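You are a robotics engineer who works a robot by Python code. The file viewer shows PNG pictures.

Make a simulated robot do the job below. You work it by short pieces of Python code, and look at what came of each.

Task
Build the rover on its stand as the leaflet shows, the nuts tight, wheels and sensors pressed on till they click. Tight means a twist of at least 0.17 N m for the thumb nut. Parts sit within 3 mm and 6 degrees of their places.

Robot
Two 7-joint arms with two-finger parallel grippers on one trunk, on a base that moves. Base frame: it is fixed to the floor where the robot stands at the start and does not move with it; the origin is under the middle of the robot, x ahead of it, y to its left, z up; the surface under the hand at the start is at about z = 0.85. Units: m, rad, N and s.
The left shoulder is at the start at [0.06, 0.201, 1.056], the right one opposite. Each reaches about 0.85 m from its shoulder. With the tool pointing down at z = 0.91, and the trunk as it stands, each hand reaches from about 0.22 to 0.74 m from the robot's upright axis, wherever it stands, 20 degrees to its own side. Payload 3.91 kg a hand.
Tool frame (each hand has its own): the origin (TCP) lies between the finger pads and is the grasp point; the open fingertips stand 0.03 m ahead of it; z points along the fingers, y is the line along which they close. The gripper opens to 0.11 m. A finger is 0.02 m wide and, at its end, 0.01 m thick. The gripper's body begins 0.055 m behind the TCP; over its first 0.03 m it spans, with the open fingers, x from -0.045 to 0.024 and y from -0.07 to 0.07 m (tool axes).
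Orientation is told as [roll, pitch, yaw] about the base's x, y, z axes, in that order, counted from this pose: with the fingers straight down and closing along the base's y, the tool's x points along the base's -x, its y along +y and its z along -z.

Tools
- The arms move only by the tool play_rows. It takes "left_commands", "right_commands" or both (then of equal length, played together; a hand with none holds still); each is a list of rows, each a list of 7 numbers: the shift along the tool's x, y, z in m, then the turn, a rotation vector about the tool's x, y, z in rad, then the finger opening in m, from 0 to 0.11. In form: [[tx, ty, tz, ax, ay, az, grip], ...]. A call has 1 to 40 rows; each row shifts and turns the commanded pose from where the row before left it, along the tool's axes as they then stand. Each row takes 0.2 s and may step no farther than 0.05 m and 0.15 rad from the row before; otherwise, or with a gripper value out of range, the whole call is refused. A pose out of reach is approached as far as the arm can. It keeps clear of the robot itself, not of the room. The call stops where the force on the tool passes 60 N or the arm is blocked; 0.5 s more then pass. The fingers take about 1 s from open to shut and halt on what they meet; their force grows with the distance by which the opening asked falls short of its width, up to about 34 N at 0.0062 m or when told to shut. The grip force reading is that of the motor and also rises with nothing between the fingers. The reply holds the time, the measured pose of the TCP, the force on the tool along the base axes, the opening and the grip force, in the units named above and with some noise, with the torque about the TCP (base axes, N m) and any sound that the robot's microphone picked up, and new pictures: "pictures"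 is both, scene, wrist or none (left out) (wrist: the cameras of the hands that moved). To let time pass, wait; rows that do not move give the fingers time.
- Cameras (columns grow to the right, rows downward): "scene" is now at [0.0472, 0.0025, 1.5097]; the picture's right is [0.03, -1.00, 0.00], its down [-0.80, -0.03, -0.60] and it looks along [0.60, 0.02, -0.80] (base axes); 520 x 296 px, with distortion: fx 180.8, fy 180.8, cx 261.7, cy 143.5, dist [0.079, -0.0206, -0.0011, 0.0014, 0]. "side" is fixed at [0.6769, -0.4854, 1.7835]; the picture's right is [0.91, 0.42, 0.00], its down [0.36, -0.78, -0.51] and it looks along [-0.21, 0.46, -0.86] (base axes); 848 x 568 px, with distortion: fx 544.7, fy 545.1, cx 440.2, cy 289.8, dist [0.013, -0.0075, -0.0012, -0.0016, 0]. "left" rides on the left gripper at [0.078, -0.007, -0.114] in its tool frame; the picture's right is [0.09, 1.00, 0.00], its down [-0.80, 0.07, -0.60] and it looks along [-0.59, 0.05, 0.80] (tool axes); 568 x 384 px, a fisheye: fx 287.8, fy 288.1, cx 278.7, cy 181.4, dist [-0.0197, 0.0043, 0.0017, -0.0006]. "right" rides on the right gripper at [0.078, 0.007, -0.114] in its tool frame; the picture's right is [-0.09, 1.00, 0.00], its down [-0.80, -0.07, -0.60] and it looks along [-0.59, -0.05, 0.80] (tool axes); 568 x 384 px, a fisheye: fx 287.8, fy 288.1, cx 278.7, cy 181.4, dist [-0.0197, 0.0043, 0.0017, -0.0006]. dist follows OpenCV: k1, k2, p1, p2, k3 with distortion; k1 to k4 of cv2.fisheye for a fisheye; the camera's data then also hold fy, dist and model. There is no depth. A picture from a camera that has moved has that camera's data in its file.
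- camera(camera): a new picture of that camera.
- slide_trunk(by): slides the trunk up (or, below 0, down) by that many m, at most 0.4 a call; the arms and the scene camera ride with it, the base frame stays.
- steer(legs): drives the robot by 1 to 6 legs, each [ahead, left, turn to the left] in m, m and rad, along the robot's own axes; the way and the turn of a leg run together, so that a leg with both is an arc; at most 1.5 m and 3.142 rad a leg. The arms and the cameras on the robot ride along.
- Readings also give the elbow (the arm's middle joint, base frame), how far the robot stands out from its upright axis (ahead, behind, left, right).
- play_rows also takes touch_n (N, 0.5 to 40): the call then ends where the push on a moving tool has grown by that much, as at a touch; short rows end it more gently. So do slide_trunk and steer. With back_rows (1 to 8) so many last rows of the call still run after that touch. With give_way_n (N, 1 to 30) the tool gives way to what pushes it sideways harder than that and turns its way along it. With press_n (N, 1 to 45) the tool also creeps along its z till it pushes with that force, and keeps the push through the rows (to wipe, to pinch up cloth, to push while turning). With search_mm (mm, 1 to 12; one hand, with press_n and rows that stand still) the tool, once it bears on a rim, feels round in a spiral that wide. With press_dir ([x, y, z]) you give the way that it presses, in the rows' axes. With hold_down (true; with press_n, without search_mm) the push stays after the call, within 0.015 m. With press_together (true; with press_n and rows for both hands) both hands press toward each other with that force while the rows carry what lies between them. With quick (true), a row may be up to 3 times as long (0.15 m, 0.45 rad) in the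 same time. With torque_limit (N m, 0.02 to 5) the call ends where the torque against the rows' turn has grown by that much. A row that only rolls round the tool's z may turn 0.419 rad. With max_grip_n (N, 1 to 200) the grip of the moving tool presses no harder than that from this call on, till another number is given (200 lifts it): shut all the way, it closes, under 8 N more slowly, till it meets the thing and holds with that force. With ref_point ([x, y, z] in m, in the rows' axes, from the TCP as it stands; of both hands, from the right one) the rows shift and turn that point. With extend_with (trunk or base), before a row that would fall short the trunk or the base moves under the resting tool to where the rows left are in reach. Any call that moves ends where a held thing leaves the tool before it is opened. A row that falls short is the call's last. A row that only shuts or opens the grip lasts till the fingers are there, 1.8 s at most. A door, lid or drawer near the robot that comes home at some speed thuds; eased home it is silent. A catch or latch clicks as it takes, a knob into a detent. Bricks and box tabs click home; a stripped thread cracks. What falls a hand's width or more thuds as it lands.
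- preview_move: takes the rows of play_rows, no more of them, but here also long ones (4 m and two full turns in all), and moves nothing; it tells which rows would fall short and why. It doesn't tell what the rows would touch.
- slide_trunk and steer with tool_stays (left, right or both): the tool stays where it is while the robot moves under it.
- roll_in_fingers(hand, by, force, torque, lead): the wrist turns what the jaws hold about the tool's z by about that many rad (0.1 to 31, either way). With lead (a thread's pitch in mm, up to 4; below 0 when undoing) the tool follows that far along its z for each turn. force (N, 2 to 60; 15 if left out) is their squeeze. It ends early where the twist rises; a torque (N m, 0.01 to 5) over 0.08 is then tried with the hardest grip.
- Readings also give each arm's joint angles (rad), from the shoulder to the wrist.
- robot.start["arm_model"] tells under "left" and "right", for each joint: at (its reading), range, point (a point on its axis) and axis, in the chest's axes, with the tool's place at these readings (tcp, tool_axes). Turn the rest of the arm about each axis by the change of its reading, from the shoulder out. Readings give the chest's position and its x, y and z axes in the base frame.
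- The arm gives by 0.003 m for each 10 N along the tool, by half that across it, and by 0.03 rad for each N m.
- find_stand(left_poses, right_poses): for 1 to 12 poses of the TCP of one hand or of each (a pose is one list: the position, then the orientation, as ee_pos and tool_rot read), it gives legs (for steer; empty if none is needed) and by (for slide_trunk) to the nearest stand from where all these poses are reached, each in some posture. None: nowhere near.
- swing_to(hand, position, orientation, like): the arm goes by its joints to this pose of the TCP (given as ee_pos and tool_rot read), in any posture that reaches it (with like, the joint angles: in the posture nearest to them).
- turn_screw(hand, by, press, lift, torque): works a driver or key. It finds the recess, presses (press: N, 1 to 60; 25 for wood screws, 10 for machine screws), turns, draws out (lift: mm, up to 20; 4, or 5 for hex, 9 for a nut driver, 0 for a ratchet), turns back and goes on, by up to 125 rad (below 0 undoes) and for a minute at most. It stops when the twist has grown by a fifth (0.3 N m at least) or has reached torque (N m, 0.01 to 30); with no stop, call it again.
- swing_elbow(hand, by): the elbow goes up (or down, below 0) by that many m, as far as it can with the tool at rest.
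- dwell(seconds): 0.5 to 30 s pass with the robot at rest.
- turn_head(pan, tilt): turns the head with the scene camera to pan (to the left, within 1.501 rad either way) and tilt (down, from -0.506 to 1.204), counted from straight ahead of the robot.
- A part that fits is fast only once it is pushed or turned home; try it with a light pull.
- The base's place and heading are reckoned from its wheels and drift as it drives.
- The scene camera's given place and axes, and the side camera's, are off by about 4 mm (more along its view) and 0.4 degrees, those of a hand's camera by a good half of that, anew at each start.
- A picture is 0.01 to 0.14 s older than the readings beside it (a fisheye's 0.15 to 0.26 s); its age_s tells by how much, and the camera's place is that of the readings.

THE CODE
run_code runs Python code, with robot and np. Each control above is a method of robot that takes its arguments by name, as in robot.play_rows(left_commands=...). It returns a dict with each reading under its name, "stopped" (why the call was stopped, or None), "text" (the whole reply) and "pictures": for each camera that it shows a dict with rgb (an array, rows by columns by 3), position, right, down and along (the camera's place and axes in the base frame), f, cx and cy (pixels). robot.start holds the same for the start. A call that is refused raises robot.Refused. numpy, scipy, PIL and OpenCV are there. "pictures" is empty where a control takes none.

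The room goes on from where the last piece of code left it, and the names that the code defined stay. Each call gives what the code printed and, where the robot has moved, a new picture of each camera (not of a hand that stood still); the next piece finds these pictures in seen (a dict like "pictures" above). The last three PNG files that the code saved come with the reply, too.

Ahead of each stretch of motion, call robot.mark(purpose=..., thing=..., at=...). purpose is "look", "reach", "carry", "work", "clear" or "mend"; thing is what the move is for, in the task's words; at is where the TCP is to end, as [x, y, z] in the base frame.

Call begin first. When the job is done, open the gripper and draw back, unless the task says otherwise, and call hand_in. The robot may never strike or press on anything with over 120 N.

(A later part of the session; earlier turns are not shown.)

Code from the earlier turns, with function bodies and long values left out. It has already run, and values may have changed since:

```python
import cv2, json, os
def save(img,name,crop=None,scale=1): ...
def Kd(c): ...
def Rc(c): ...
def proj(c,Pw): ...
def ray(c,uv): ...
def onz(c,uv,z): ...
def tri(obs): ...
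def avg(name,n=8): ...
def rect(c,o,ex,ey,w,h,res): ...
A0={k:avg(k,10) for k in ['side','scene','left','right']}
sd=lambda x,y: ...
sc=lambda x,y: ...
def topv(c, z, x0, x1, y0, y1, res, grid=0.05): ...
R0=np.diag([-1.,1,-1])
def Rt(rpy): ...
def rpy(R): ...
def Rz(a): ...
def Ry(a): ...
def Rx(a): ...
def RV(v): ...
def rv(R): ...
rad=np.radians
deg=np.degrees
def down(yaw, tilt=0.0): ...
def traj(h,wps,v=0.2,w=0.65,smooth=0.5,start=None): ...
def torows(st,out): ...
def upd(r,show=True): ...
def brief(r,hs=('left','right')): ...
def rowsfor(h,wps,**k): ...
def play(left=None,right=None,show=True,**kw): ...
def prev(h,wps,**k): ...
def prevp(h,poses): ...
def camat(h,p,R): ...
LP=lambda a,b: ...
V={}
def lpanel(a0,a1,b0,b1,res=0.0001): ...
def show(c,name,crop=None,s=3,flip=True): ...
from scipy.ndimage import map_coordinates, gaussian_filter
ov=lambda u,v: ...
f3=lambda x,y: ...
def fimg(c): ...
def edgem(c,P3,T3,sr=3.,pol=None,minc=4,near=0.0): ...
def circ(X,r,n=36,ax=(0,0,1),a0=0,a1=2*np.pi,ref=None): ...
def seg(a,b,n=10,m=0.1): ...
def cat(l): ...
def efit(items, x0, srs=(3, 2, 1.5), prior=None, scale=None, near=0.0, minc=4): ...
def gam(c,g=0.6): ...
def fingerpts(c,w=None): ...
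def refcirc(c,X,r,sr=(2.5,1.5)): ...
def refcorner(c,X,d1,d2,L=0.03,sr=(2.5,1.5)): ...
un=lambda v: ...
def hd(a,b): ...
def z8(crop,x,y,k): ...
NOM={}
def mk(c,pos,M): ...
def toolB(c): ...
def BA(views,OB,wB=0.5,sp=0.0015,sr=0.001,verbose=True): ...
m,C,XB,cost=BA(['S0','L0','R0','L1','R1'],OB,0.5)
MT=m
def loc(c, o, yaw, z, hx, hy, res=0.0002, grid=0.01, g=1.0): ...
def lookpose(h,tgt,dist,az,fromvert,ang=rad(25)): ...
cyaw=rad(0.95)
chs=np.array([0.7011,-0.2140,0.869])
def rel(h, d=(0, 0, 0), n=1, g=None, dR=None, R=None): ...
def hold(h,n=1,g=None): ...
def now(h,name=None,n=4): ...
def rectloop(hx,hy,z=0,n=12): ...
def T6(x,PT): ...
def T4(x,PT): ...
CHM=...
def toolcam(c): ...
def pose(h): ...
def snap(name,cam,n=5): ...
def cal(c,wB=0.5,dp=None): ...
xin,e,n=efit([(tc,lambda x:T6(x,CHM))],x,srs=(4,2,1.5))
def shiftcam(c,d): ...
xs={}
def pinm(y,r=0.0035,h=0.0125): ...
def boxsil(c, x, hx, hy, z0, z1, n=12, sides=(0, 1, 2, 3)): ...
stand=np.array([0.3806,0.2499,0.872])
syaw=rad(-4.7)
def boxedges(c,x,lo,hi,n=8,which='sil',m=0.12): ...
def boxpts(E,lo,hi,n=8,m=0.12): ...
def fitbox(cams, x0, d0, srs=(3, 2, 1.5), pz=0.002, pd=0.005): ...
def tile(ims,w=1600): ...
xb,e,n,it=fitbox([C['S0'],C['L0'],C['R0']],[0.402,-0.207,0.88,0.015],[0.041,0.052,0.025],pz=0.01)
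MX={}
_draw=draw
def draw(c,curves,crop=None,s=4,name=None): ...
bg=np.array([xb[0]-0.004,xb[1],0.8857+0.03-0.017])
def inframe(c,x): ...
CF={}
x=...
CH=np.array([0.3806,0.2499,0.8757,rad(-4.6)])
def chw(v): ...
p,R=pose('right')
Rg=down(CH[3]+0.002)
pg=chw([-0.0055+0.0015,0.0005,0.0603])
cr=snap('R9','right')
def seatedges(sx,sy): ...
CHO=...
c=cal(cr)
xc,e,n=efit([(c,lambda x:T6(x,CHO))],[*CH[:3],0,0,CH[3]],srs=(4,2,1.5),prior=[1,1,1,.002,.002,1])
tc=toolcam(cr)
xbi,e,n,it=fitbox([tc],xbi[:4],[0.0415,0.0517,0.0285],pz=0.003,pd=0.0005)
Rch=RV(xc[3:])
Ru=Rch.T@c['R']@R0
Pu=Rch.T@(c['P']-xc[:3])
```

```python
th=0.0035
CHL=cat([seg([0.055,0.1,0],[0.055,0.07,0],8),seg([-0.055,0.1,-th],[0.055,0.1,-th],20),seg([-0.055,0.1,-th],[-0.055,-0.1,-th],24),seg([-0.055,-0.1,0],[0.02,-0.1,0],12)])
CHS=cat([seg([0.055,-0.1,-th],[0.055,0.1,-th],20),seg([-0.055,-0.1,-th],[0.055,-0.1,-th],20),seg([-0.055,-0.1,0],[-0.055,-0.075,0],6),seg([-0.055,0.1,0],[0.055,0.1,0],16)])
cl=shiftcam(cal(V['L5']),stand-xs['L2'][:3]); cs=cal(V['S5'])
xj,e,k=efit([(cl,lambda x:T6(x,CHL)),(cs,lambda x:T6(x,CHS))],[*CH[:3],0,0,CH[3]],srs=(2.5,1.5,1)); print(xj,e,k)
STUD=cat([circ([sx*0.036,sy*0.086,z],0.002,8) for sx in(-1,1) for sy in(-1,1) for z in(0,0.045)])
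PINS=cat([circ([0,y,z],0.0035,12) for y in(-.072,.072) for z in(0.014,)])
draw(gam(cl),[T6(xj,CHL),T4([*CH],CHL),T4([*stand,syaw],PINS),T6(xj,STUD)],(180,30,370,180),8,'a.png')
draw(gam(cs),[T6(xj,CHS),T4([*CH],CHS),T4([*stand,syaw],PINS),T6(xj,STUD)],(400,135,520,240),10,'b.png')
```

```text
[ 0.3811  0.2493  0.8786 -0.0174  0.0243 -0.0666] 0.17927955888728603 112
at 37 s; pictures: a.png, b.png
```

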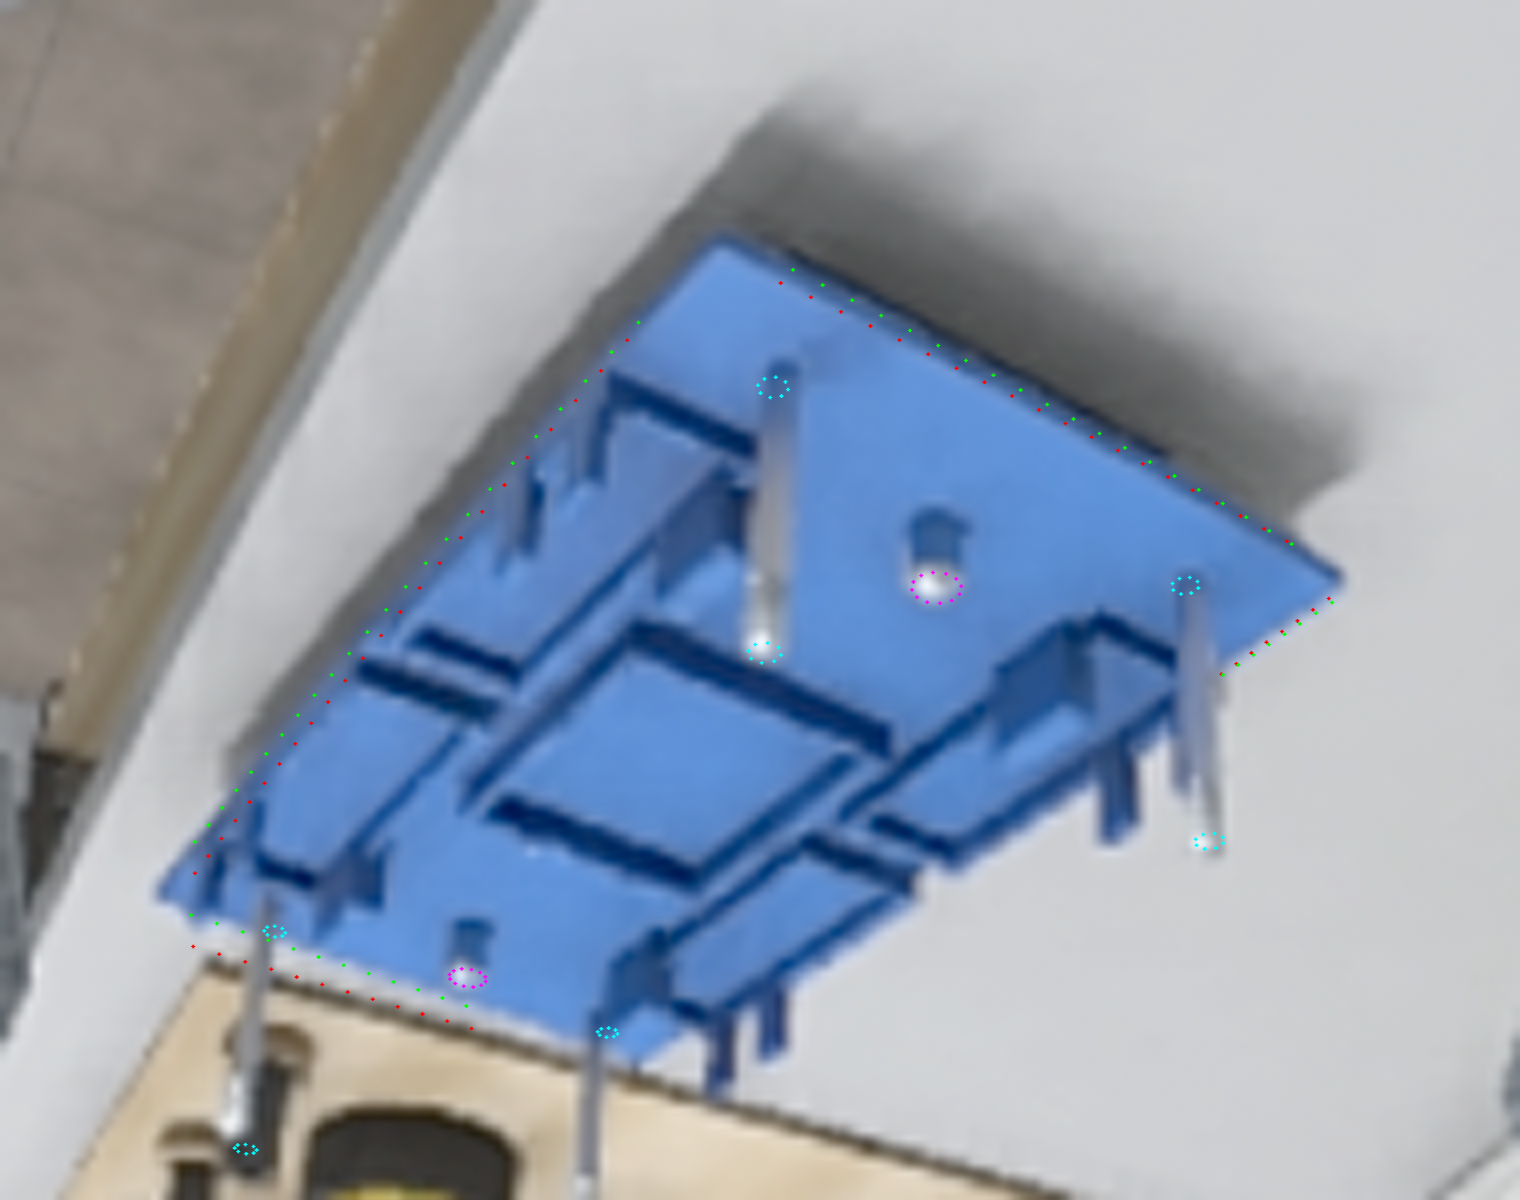

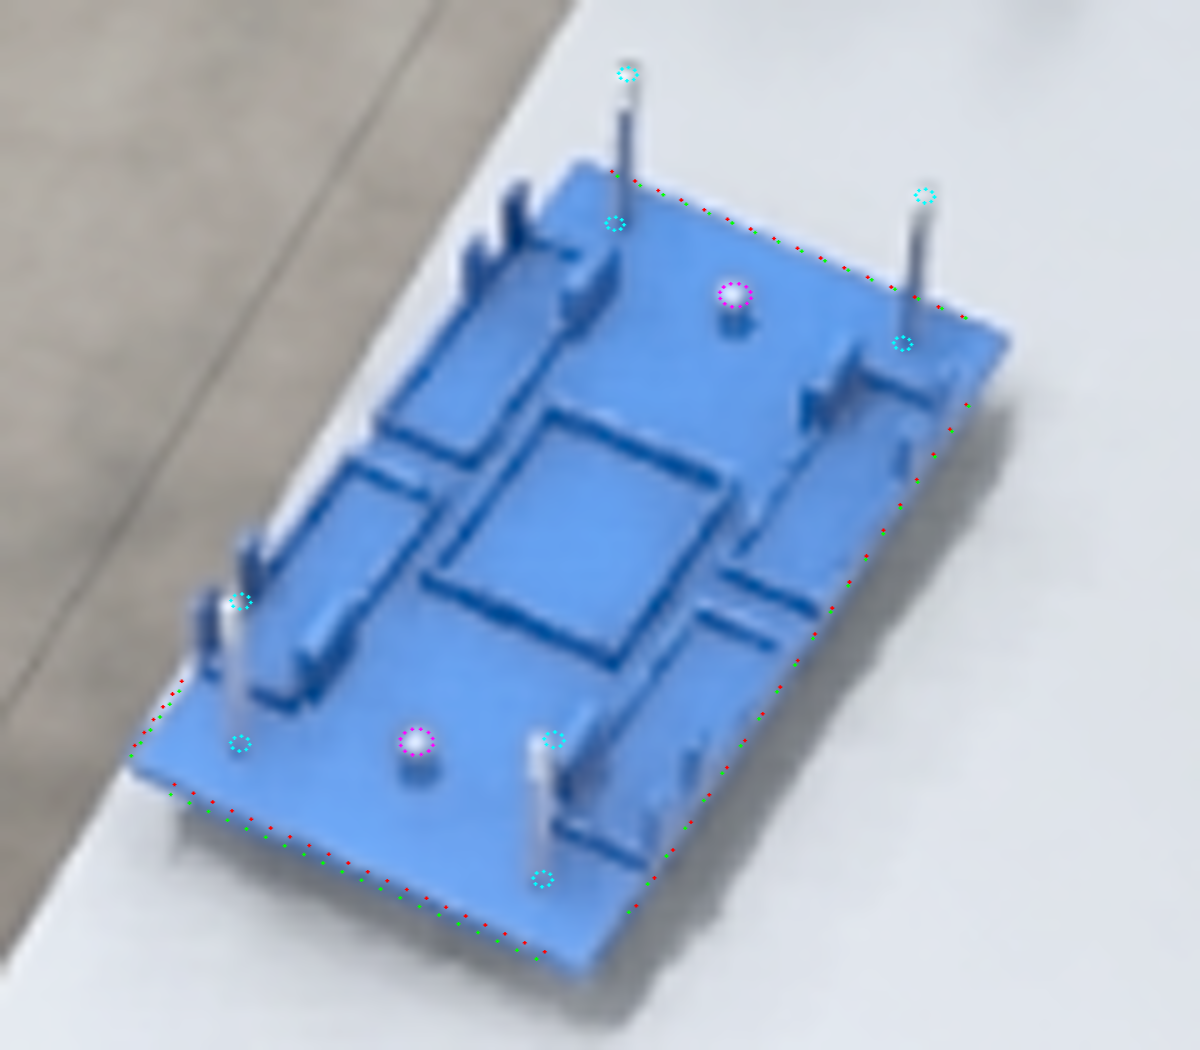

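```python
POL={'blue':(-.7,0,.7),'yellow':(.5,.5,-1.),'red':(1,-.5,-.5),'lum':(.58,.58,.58)}
def edgem(c,P3,T3,sr=3.,pol=None,minc=4,near=0.0):
    uv=proj(c,P3); t=proj(c,P3+T3*1e-4)-uv; t/=np.linalg.norm(t,axis=1)[:,None]+1e-12; n=np.c_[t[:,1],-t[:,0]]
    s=np.arange(-sr-1,sr+1.01,0.25); pts=uv[:,None]+s[None,:,None]*n[:,None]
    I=0
    for o in (-0.7,0,0.7):
        q=pts+o*t[:,None]; I=I+np.stack([map_coordinates(f,[q[...,1],q[...,0]],order=1,mode='nearest') for f in fimg(c)],-1)/3
    G=I[:,4:]-I[:,:-4]; s2=s[2:-2]
    if pol is None: M=np.linalg.norm(G,axis=-1)
    elif isinstance(pol,str): M=np.abs(G@np.array(POL[pol]))
    else: M=np.maximum(G@np.asarray(pol,float),0)
    M=gaussian_filter(M,(0,1))
    j=np.argmax(M*np.exp(-near*s2**2)[None],1); j2=np.clip(j,1,len(s2)-2); i=np.arange(len(j))
    a,b,cc=M[i,j2-1],M[i,j2],M[i,j2+1]; den=a-2*b+cc
    off=s2[j2]+0.25*np.clip(np.where(den<-1e-9,0.5*(a-cc)/np.minimum(den,-1e-9),0),-1,1)
    ok=(j==j2)&(b>minc)&(uv[:,0]>2)&(uv[:,1]>2)&(uv[:,0]<c['rgb'].shape[1]-3)&(uv[:,1]<c['rgb'].shape[0]-3)
    if c.get('cam') in('left','right') and c.get('mask',True):
        mk_=gmask(c['cam'],c.get('w',0.11)); ui=np.clip(np.round(uv).astype(int),0,[567,383]); ok&=~mk_[ui[:,1],ui[:,0]]
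    return uv+off[:,None]*n,n,ok,b
GM={}
def gmask(h,w):
    key=(h,round(w,3))
    if key not in GM:
        c=mk(A0[h],NOM[h][0]+MT[h][:3],RV(MT[h][3:])@NOM[h][1]); im=np.zeros((384,568),np.uint8)
        for s in(-1,1):
            for z0,z1,t in((0.031,0.004,0.0115),(0.008,-0.056,0.017)):
                P=np.array([[x,s*(w/2+y),z] for x in(-0.0105,0.0105) for y in(0.0005,t) for z in np.linspace(z0,z1,5)])
                cv2.fillConvexPoly(im,cv2.convexHull(np.round(proj(c,P)).astype(np.int32)),1)
        poly={'left':[(75,250),(85,200),(110,204),(250,218),(455,227),(475,275),(500,384),(40,384)],'right':[(72,262),(95,213),(250,208),(450,192),(482,245),(520,384),(40,384)]}[h]
        cv2.fillPoly(im,[np.array(poly,np.int32)],1)
        yy,xx=np.mgrid[:384,:568]; im[np.hypot(xx-278.7,yy-181.4)>288]=1
        GM[key]=cv2.dilate(im,np.ones((3,3),np.uint8))>0
    return GM[key]
def efit(items,x0,srs=(3,2,1.5),prior=None,near=0.,minc=4,xp=None,sig=0.5):
    x=np.array(x0,float); xp=x.copy() if xp is None else np.array(xp,float)
    for sr in srs:
        M=[edgem(it[0],*it[1](x),sr=sr,pol=it[2] if len(it)>2 else None,near=near,minc=minc) for it in items]
        def res(x): return np.concatenate([(((proj(it[0],it[1](x)[0])-m[0])*m[1]).sum(1))[m[2]] for it,m in zip(items,M)])
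        for k in range(7):
            r0=res(x); J=np.stack([(res(x+1e-5*e)-r0)/1e-5 for e in np.eye(len(x))],1)
            sc=max(0.35,sr*0.6**(k+1)) if sr>2 else max(0.35,sr*0.5**(k+1))
            w=1/(1+(r0/sc)**2)/sig**2; A=J.T@(J*w[:,None]); b=J.T@(w*r0)
            pr=1/np.array(prior,float)**2 if prior is not None else np.full(len(x),1.)
            x=x-np.linalg.solve(A+np.diag(pr),b+pr*(x-xp))
    r0=res(x); return x,round(float(np.median(np.abs(r0))),2),len(r0)
CHO=cat([seg([-0.055,-0.1,-0.003],[-0.055,0.1,-0.003],40,0.02),seg([-0.055,0.1,0],[0.055,0.1,0],24,.04),seg([-0.055,-0.1,0],[0.055,-0.1,0],24,.04),seg([0.055,-0.1,0],[0.055,-0.075,0],6),seg([0.055,0.1,0],[0.055,0.075,0],6)])
c=cal(V['R9'])
for pt in(0.001,0.1):
    xc,e,n=efit([(c,lambda x:T6(x,CHO),'blue')],[*CH[:3],0,0,CH[3]],srs=(4,2,1.5),prior=[1,1,1,pt,pt,1]); print('chassis',xc,e,n)
xc,e,n=efit([(c,lambda x:T6(x,CHO),'blue')],[*CH[:3],0,0,CH[3]],srs=(4,2,1.5),prior=[1,1,1,.001,.001,1])
cl=shiftcam(cal(V['L5']),stand-xs['L2'][:3]); cs=cal(V['S5'])
xj,e,k=efit([(cl,lambda x:T6(x,CHL),'blue'),(cs,lambda x:T6(x,CHS),'blue')],[*CH[:3],0,0,CH[3]],srs=(2.5,1.5,1)); print(xj,e,k)
Rch=RV(xc[3:]); Ru=Rch.T@c['R']@R0; Pu=Rch.T@(c['P']-xc[:3])
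print('battery bottom in chassis frame',Pu+Ru@(xbi[:3]-[0,0,0.03]),'rot',rv(Ru@Rz(xbi[3])))
draw(gam(c),[T6(xc,CHO),T6(xc,cat(rectloop(0.0233,0.0287,0.008,8))),T6(xc,STUD),T6(xc,cat([circ([0,y,z],0.004,12) for y in(-.072,.072) for z in(0,0.0103)]))],(40,0,460,220),4,'a.png')
```

```text
chassis [ 0.3809  0.2474  0.8772 -0.0001  0.0002 -0.0782] 0.15 89
chassis [ 0.381   0.2481  0.8771 -0.0119  0.0026 -0.0792] 0.12 89
[ 0.38    0.2501  0.8764 -0.      0.0046 -0.0748] 0.21 123
battery bottom in chassis frame [0.0028 0.0007 0.0151] rot [-0.0002 -0.0019 -0.0071]
at 37 s; pictures: a.png
```

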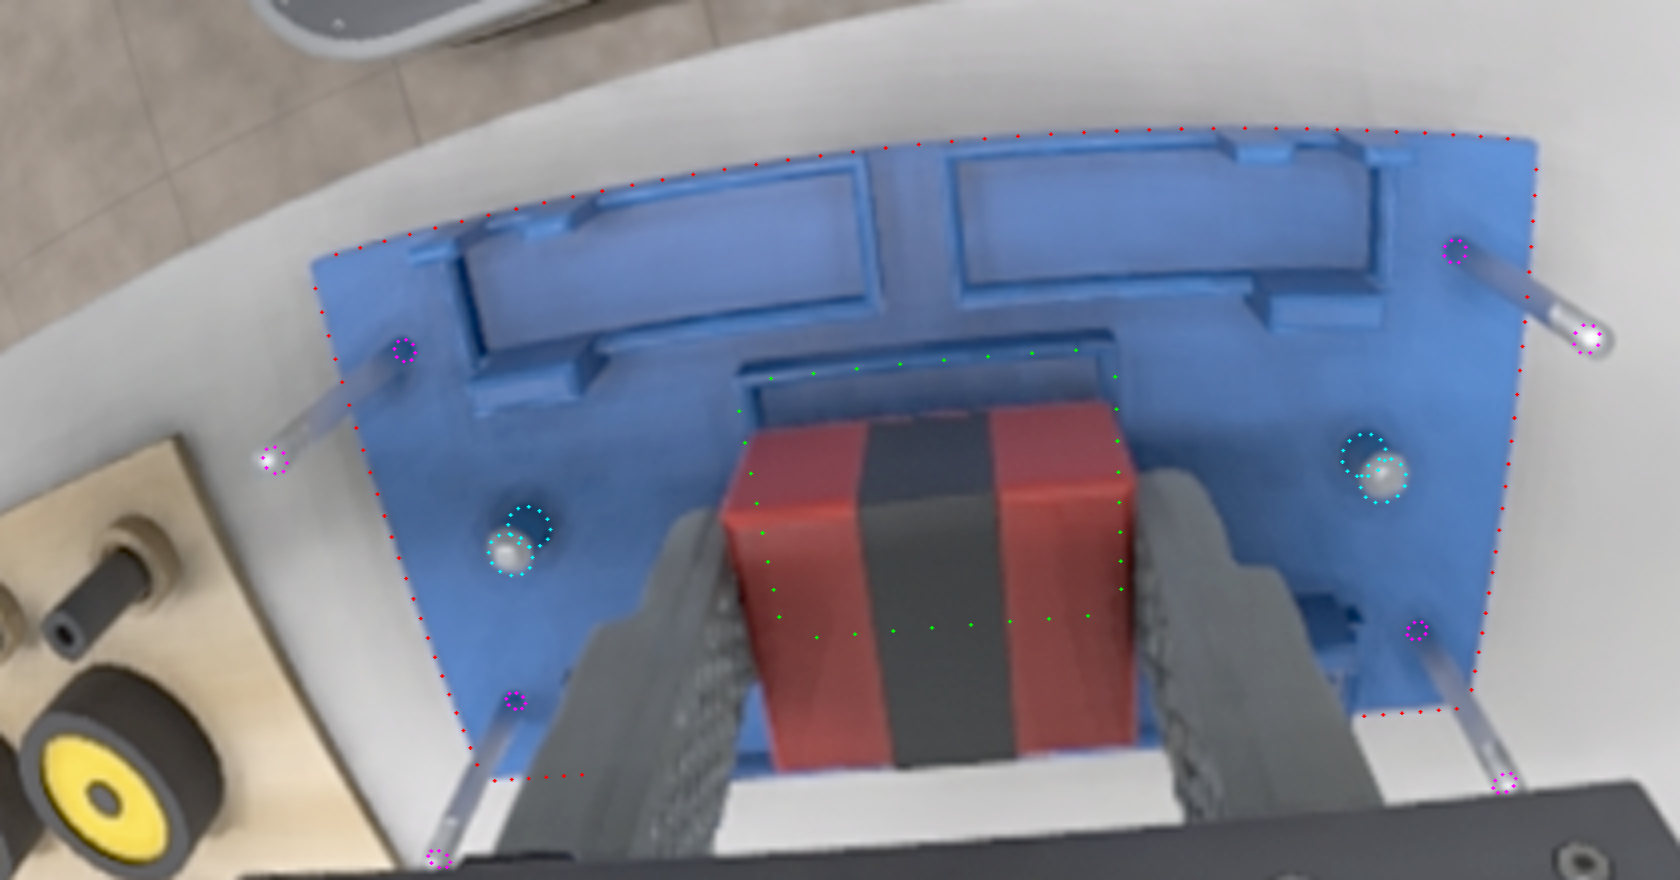

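```python
CH=np.array([0.3803,0.2500,0.8757,-0.0785])
d=Rz(CH[3])@[-0.0030,-0.0006,-0.004]
r=play(right=rel('right',d,2,dR=(0,0,0.005))+rel('right',(0,0,-0.0135),6),touch_n=5)
cr=snap('R10','right'); c=cal(cr)
def chfit(c,M=None,x0=None,srs=(4,2,1.5),pt=0.001):
    M=CHO if M is None else M
    return efit([(c,lambda x:T6(x,M),'blue')],[*CH[:3],0,0,CH[3]] if x0 is None else x0,srs=srs,prior=[1,1,1,pt,pt,1])
def inch(c,xc):
    Rch=RV(xc[3:]); return Rch.T@(c['P']-xc[:3]),Rch.T@c['R']@R0
xc,e,n=chfit(c); Pu,Ru=inch(c,xc); print(xc,e,n)
print('battery bottom in chassis frame',Pu+Ru@np.array([0.0055,0.0001,-0.0453]),'rot',rv(Ru@Rz(xbi[3])))
show(gam(cr),'a.png',(140,30,420,210),5)
```

```text
t 38.9 stopped: None
  r p [0.3753, 0.2504, 0.9219] rot [0.0, -0.001, -0.074] F [-0.8, 0.2, 4.5] M [0.07, 0.0, 0.0] w 0.0516 gf 34.0
  > right joints allow a turn about the tool's z of: [2.269, -4.538]
[ 0.3819  0.2502  0.8767 -0.0001  0.0002 -0.0788] 0.15 89
battery bottom in chassis frame [-0.0007 -0.0001 -0.0002] rot [ 0.001  -0.0012  0.0004]
at 39 s; pictures: scene, right, side, a.png
```

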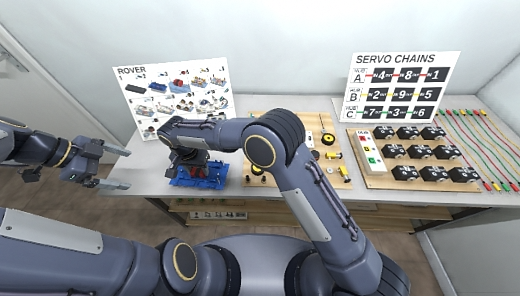

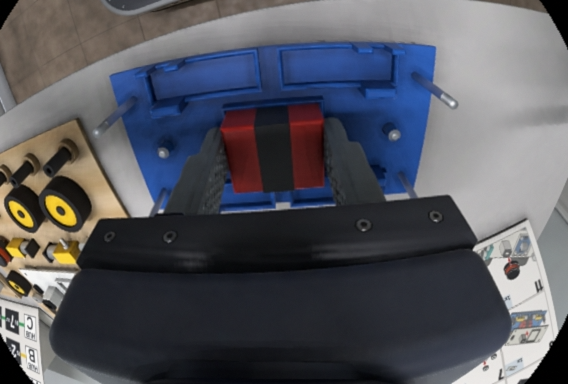

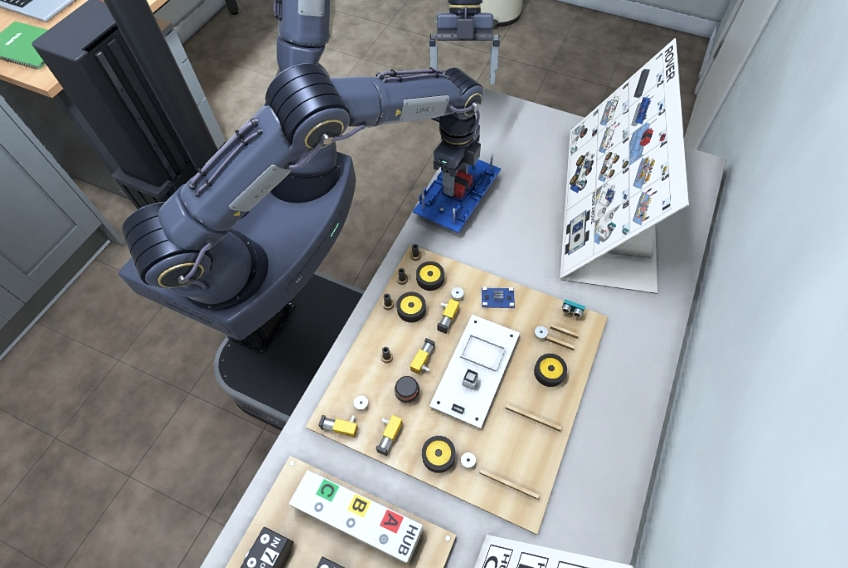

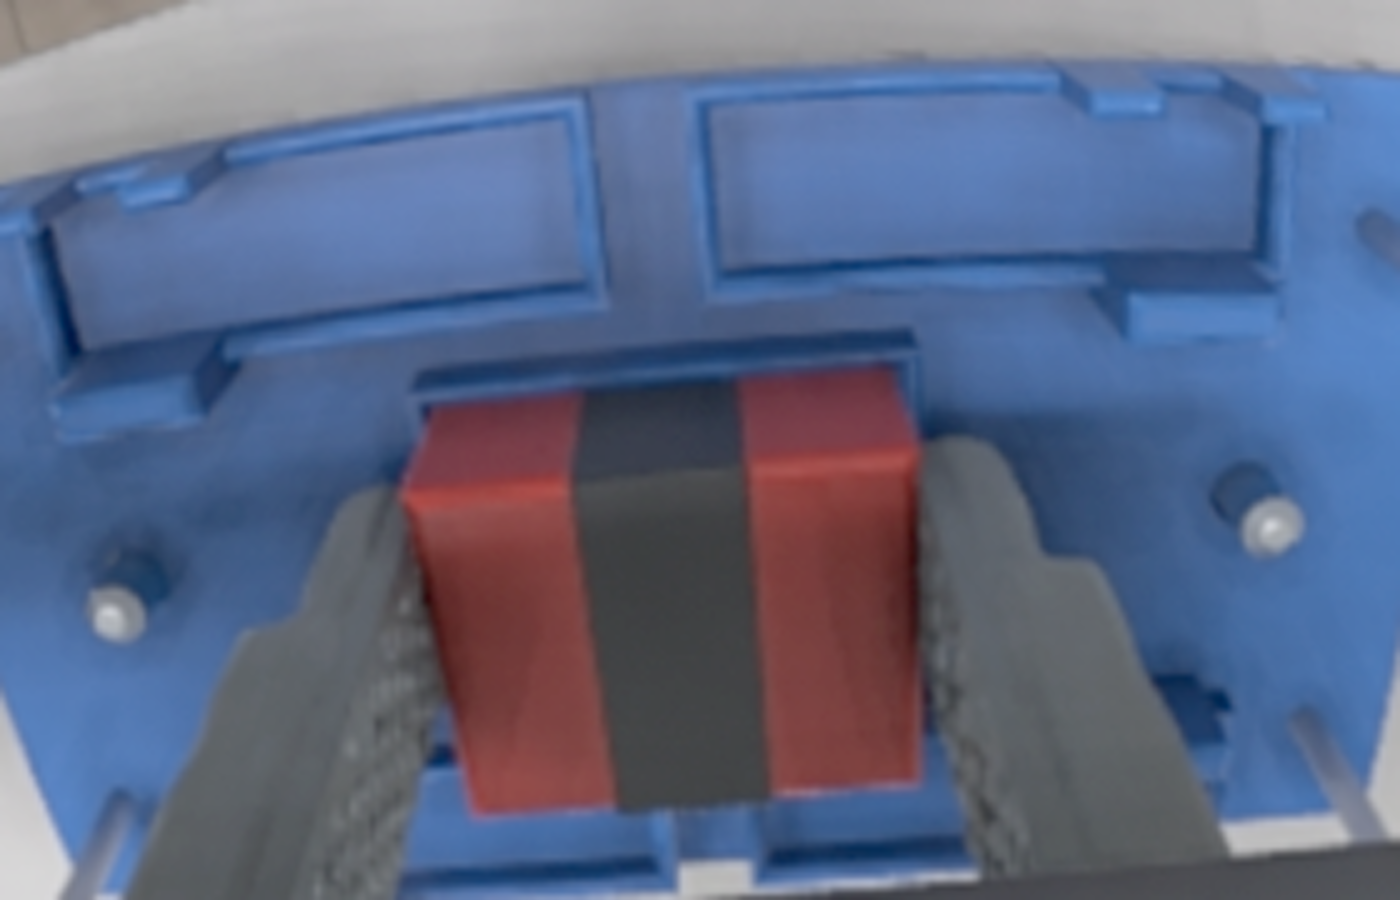

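```python
c7=cal(V['R7']); c8=cal(V['R8'])
xD={}
for n,c in(('R7',c7),('R8',c8)):
    x,e,k,it=fitbox([c],MX['D'][:4],[0.0185,0.037,0.022],pz=0.0003,pd=0.001); print(n,x,deg(x[3]),e,k); xD[n]=x
def GBX(c,x): return boxpts(boxedges(c,x,[-0.00925,-0.0185,-0.022],[0.00925,0.0185,0],which='all'),[-0.00925,-0.0185,-0.022],[0.00925,0.0185,0])
ims=[loc(c8,xD['R8'][:2],xD['R8'][3],z,0.03,0.055,0.000125,grid=0.005,g=0.7) for z in(xD['R8'][2],xD['R8'][2]-0.011)]
ims+=[loc(C['R0'],MX[k][:2],MX[k][3],MX[k][2]-dz,0.03,0.055,0.000125,grid=0.005,g=0.7) for k,dz in(('B',0),('C',0.011))]
save(tile(ims,1800),'a.png')
# finger side profile on the plane x=+0.0097 of the tool
c=V['leaf']; tcl=mk(c,NOM['left'][0]+MT['left'][:3],RV(MT['left'][3:])@NOM['left'][1])
im=rect(gam(tcl),[0.0097,-0.03,0.035],[0,1,0],[0,0,-1],0.06,0.07,0.00007).copy()
for z in np.arange(0.035,-0.035,-0.005):
    for y in np.arange(-0.03,0.03,0.005): cv2.drawMarker(im,(int((y+0.03)/0.00007),int((0.035-z)/0.00007)),(255,0,0),cv2.MARKER_CROSS,5,1)
    cv2.putText(im,'%d'%round(z*1000),(2,int((0.035-z)/0.00007)),0,0.4,(255,0,0),1)
save(im,'b.png')
```

```text
R7 [ 0.4176 -0.3038  0.8775 -1.3542  0.0184  0.0367  0.021 ] -77.59133176278951 0.22 44
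R8 [ 0.4171 -0.3041  0.8774 -1.3674  0.0184  0.0368  0.0209] -78.3479869505635 0.18 61
at 39 s; pictures: a.png, b.png
```

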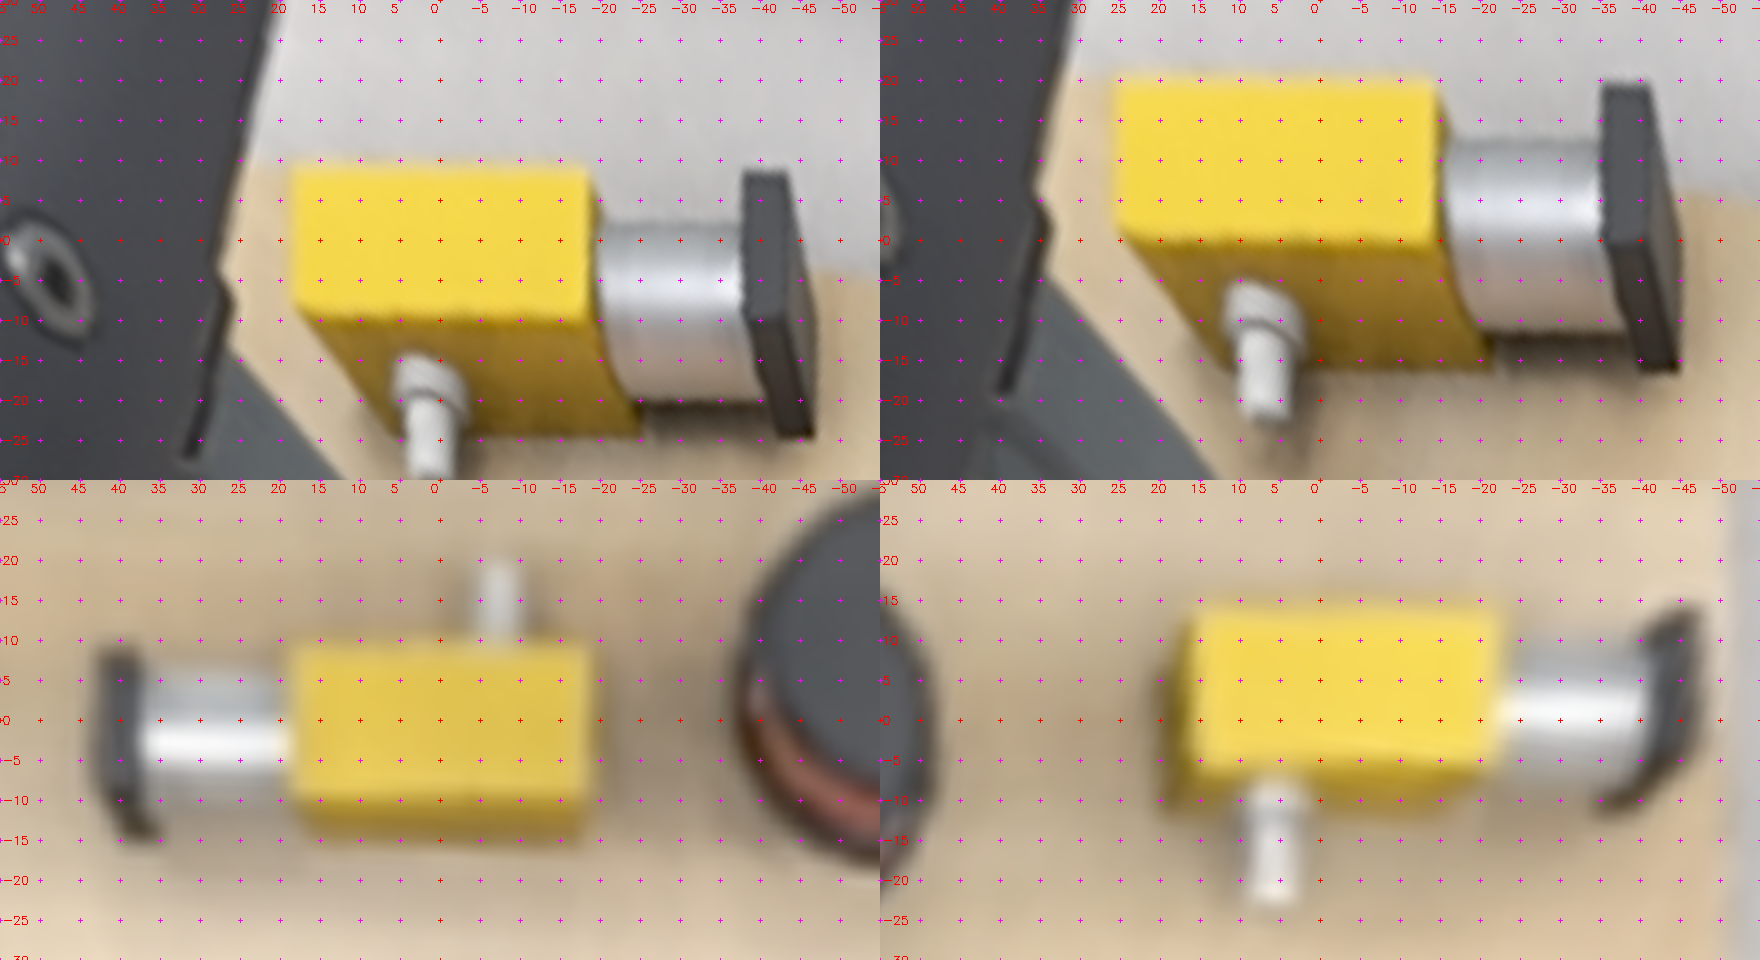

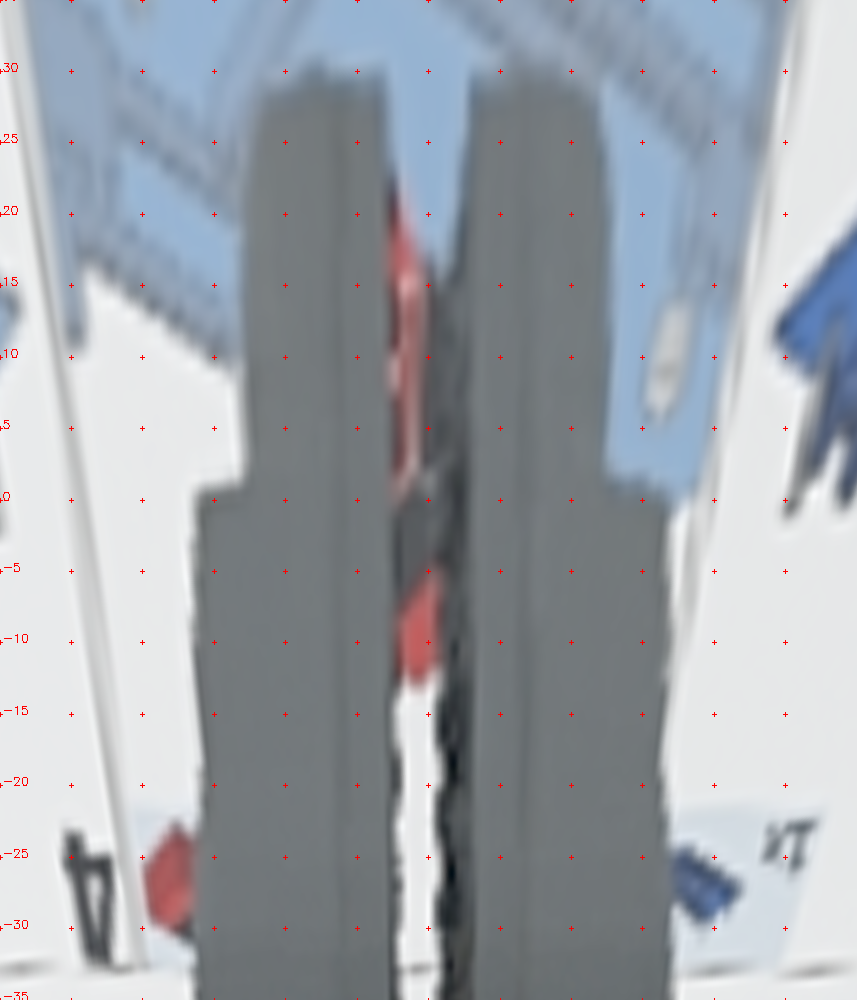

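```python
# motor frame: origin gearbox centre, y toward gearbox end, shaft along -x
MO={'A':(np.array([0.4869,-0.0248,0.8665]),Rz(0.0168)),'B':(np.array([0.4783,-0.1443,0.8665]),Rz(np.pi-0.030)),
    'C':(np.array([0.4905,-0.2732,0.8665]),Rz(0.0097)),'D':(np.array([0.4173,-0.3045,0.8665]),Rz(-1.367))}
GB=([-0.00925,-0.0185,-0.011],[0.00925,0.0185,0.011]); CAP=([-0.009,-0.0435,-0.011],[0.009,-0.0375,0.011])
def motmodel(c,x):
    E=boxedges(c,x,*GB,which='all'); E2=boxedges(c,x,*CAP,which='sil')
    E=[e for e in E if not(e[0]!=1 and ((e[1]==1 and e[3]==0) or (e[2]==1 and e[4]==0)) and e[0]==2)]
    return cat([boxpts(E,*GB,n=10),boxpts(E2,*CAP,n=4,m=0.2)])
def motfit(c,p,R,prior=(.01,.01,.001,.002,.002,.1),srs=(4,2.5,1.5),extra=()):
    # small rotation is in world axes about the nominal R
    x0=np.r_[p,rv(R)]; items=[]
    for cc in (c,)+tuple(extra):
        P,T=motmodel(cc,x0); M=(P@R.T,T@R.T); items.append((cc,(lambda M:lambda x:T6(x,M))(M)))
    x,e,n=efit(items,np.r_[p,0,0,0],srs=srs,prior=prior)
    return x[:3],RV(x[3:])@R,e,n,[it[1](x) for it in items]
def gpose(p,R,off,Rt_): return p+R@np.array(off,float),Rt_
p,R=pose('right')
robot.mark(purpose='clear',thing='battery',at=(p+[0,0,0.06]).tolist())
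r=play(right=hold('right',1,0.066),show=False)
pD=MO['D'][0]+MO['D'][1]@[0,-0.0125,0]; pA=MO['A'][0]+MO['A'][1]@[0,-0.0188,0]
wr=[dict(p=p+[0,0,0.04],v=0.1),dict(p=p+[0,-0.04,0.075]),dict(p=[0.40,-0.05,1.0],R=down(rad(35)),g=0.08),dict(p=[pD[0],pD[1]+0.03,0.975],R=down(-1.367+np.pi)),dict(p=[pD[0],pD[1],0.925],v=0.1)]
wl=[dict(t=1.0),dict(p=[0.42,0.25,1.04],R=down(rad(-80),rad(10)),g=0.036,v=0.14),dict(p=[pA[0],pA[1]+0.03,0.975],R=down(0.0168-np.pi/2)),dict(p=[pA[0],pA[1],0.925],v=0.1)]
rl,rr=rowsfor('left',wl),rowsfor('right',wr)
def prev2(rl,rr):
    n=max(len(rl),len(rr)); pad=lambda r_:r_+[[0,0,0,0,0,0,r_[-1][6]]]*(n-len(r_))
    t=robot.preview_move(left_commands=pad(rl)[:40],right_commands=pad(rr)[:40])['text']; print(n,t); return 'short' not in t
if prev2(rl,rr):
    robot.mark(purpose='reach',thing='motors',at=[pA[0],pA[1],0.895])
    r=play(left=rl,right=rr)
    cl=cal(snap('L7','left')); cr=cal(snap('R11','right'))
    a=motfit(cl,*MO['A']); d=motfit(cr,*MO['D'])
    print('A',a[0],rv(a[1]),a[2:4],cl['P']); print('D',d[0],rv(d[1]),d[2:4],cr['P'])
    save(np.hstack([draw(gam(cl),a[4],(170,10,390,220),4),draw(gam(cr),d[4],(170,10,390,220),4)]),'a.png')
```

```text
25 every row is in reach
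t 46.0 stopped: None
  l p [0.4872, -0.0438, 0.926] rot [-0.004, 0.001, -1.555] F [-0.5, -0.1, 0.1] M [0.04, 0.01, 0.0] w 0.0358 gf 0.1
  r p [0.4025, -0.3053, 0.9217] rot [-0.001, -0.002, 1.77] F [0.1, 0.1, -0.2] M [-0.03, -0.01, 0.03] w 0.0802 gf 0.1
  > left joints allow a turn about the tool's z of: [2.618, -4.712]
  > right joints allow a turn about the tool's z of: [5.934, -1.571]
A [ 0.4871 -0.022   0.8669] [ 0.0003 -0.      0.0109] (0.3, 90) [ 0.4868 -0.0435  0.9253]
D [ 0.4171 -0.3019  0.8656] [ 0.0004  0.0005 -1.3748] (0.31, 90) [ 0.403  -0.3055  0.9215]
at 46 s; pictures: scene, right, left, side, a.png
```

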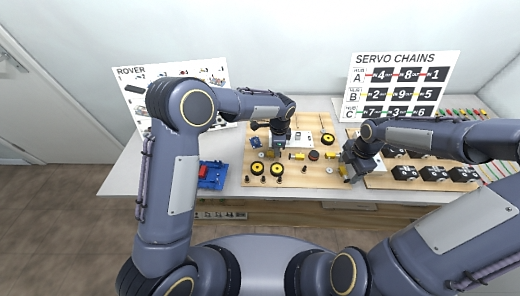

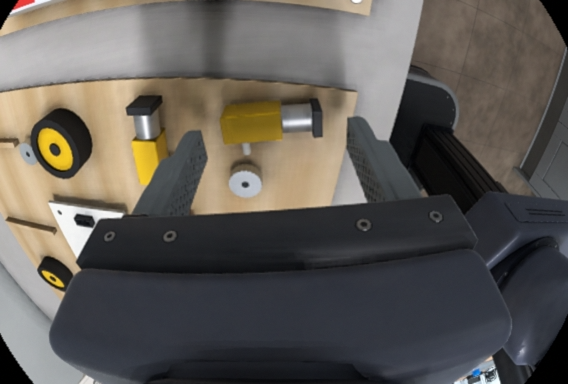

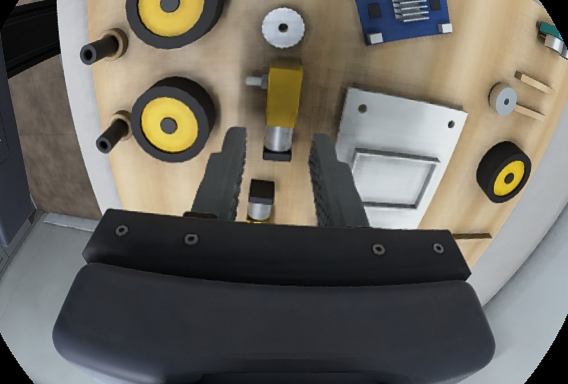

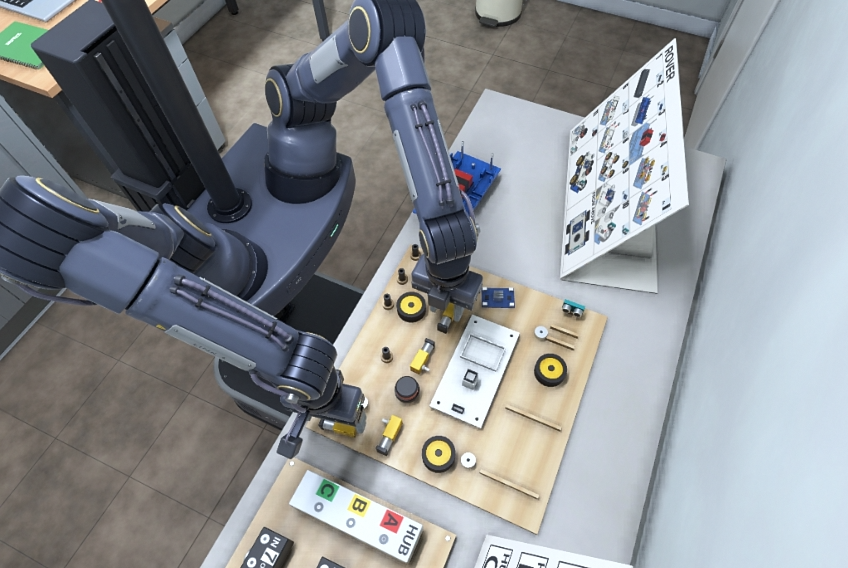

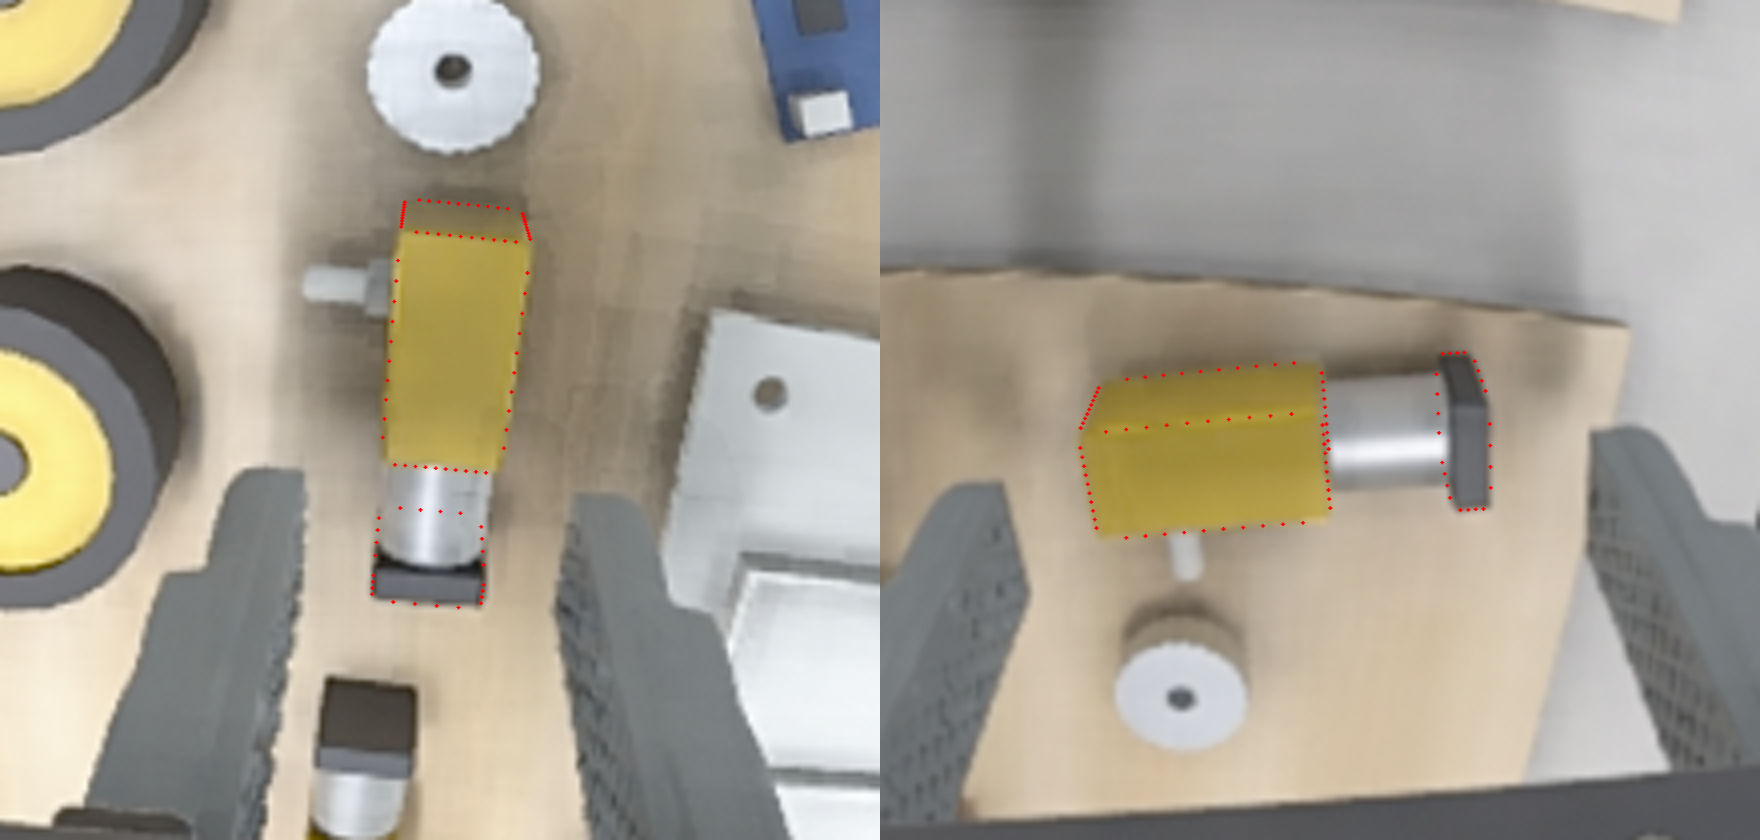

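```python
def yawof(R): return np.arctan2(R[1,0],R[0,0])
pl=a[0]+a[1]@[0,-0.0188,0.0283]; pr=d[0]+d[1]@[0,-0.0125,0.027]
rl=rowsfor('left',[dict(p=pl+[0,0,0.015],R=down(yawof(a[1])-np.pi/2),v=0.06),dict(p=pl,v=0.05)],smooth=0.3)
rr=rowsfor('right',[dict(p=pr+[0,0,0.015],R=down(yawof(d[1])+np.pi),v=0.06),dict(p=pr,v=0.05)],smooth=0.3)
n=max(len(rl),len(rr)); rl+=hold('left',n-len(rl))+hold('left',1,0.); rr+=hold('right',n-len(rr))+hold('right',1,0.)
r=play(left=rl,right=rr)
cl=snap('L8','left'); cr=snap('R12','right')
tl=toolcam(cl); tr=toolcam(cr)
INL=motfit(tl,np.array([-0.0188,0,-0.0283]),Rz(np.pi/2),prior=(.005,.001,.002,.005,.01,.02)); INR=motfit(tr,np.array([0,-0.0125,-0.027]),Rz(np.pi),prior=(.005,.001,.002,.005,.01,.02))
print(INL[0],rv(INL[1]),INL[2:4]); print(INR[0],rv(INR[1]@Rz(np.pi)),INR[2:4])
save(np.hstack([draw(gam(tl),INL[4],(170,10,390,220),4),draw(gam(tr),INR[4],(170,10,390,220),4)]),'a.png')
```

```text
t 48.5 stopped: None
  l p [0.4865, -0.0425, 0.8934] rot [0.004, 0.003, -1.563] F [-1.4, 0.7, 0.3] M [-0.01, -0.06, 0.0] w 0.018 gf 34.2
  r p [0.4045, -0.3035, 0.8926] rot [0.004, 0.002, 1.77] F [0.0, -0.5, 0.3] M [0.01, -0.03, 0.01] w 0.0607 gf 33.9
  > left joints allow a turn about the tool's z of: [2.618, -4.712]
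  > right joints allow a turn about the tool's z of: [5.934, -1.745]
[-0.0185  0.0001 -0.027 ] [0.0064 0.0044 1.5826] (0.24, 74)
[-0.0009 -0.0125 -0.0284] [-0.0018  0.0064 -0.0051] (0.36, 61)
at 49 s; pictures: scene, right, left, side, a.png
```

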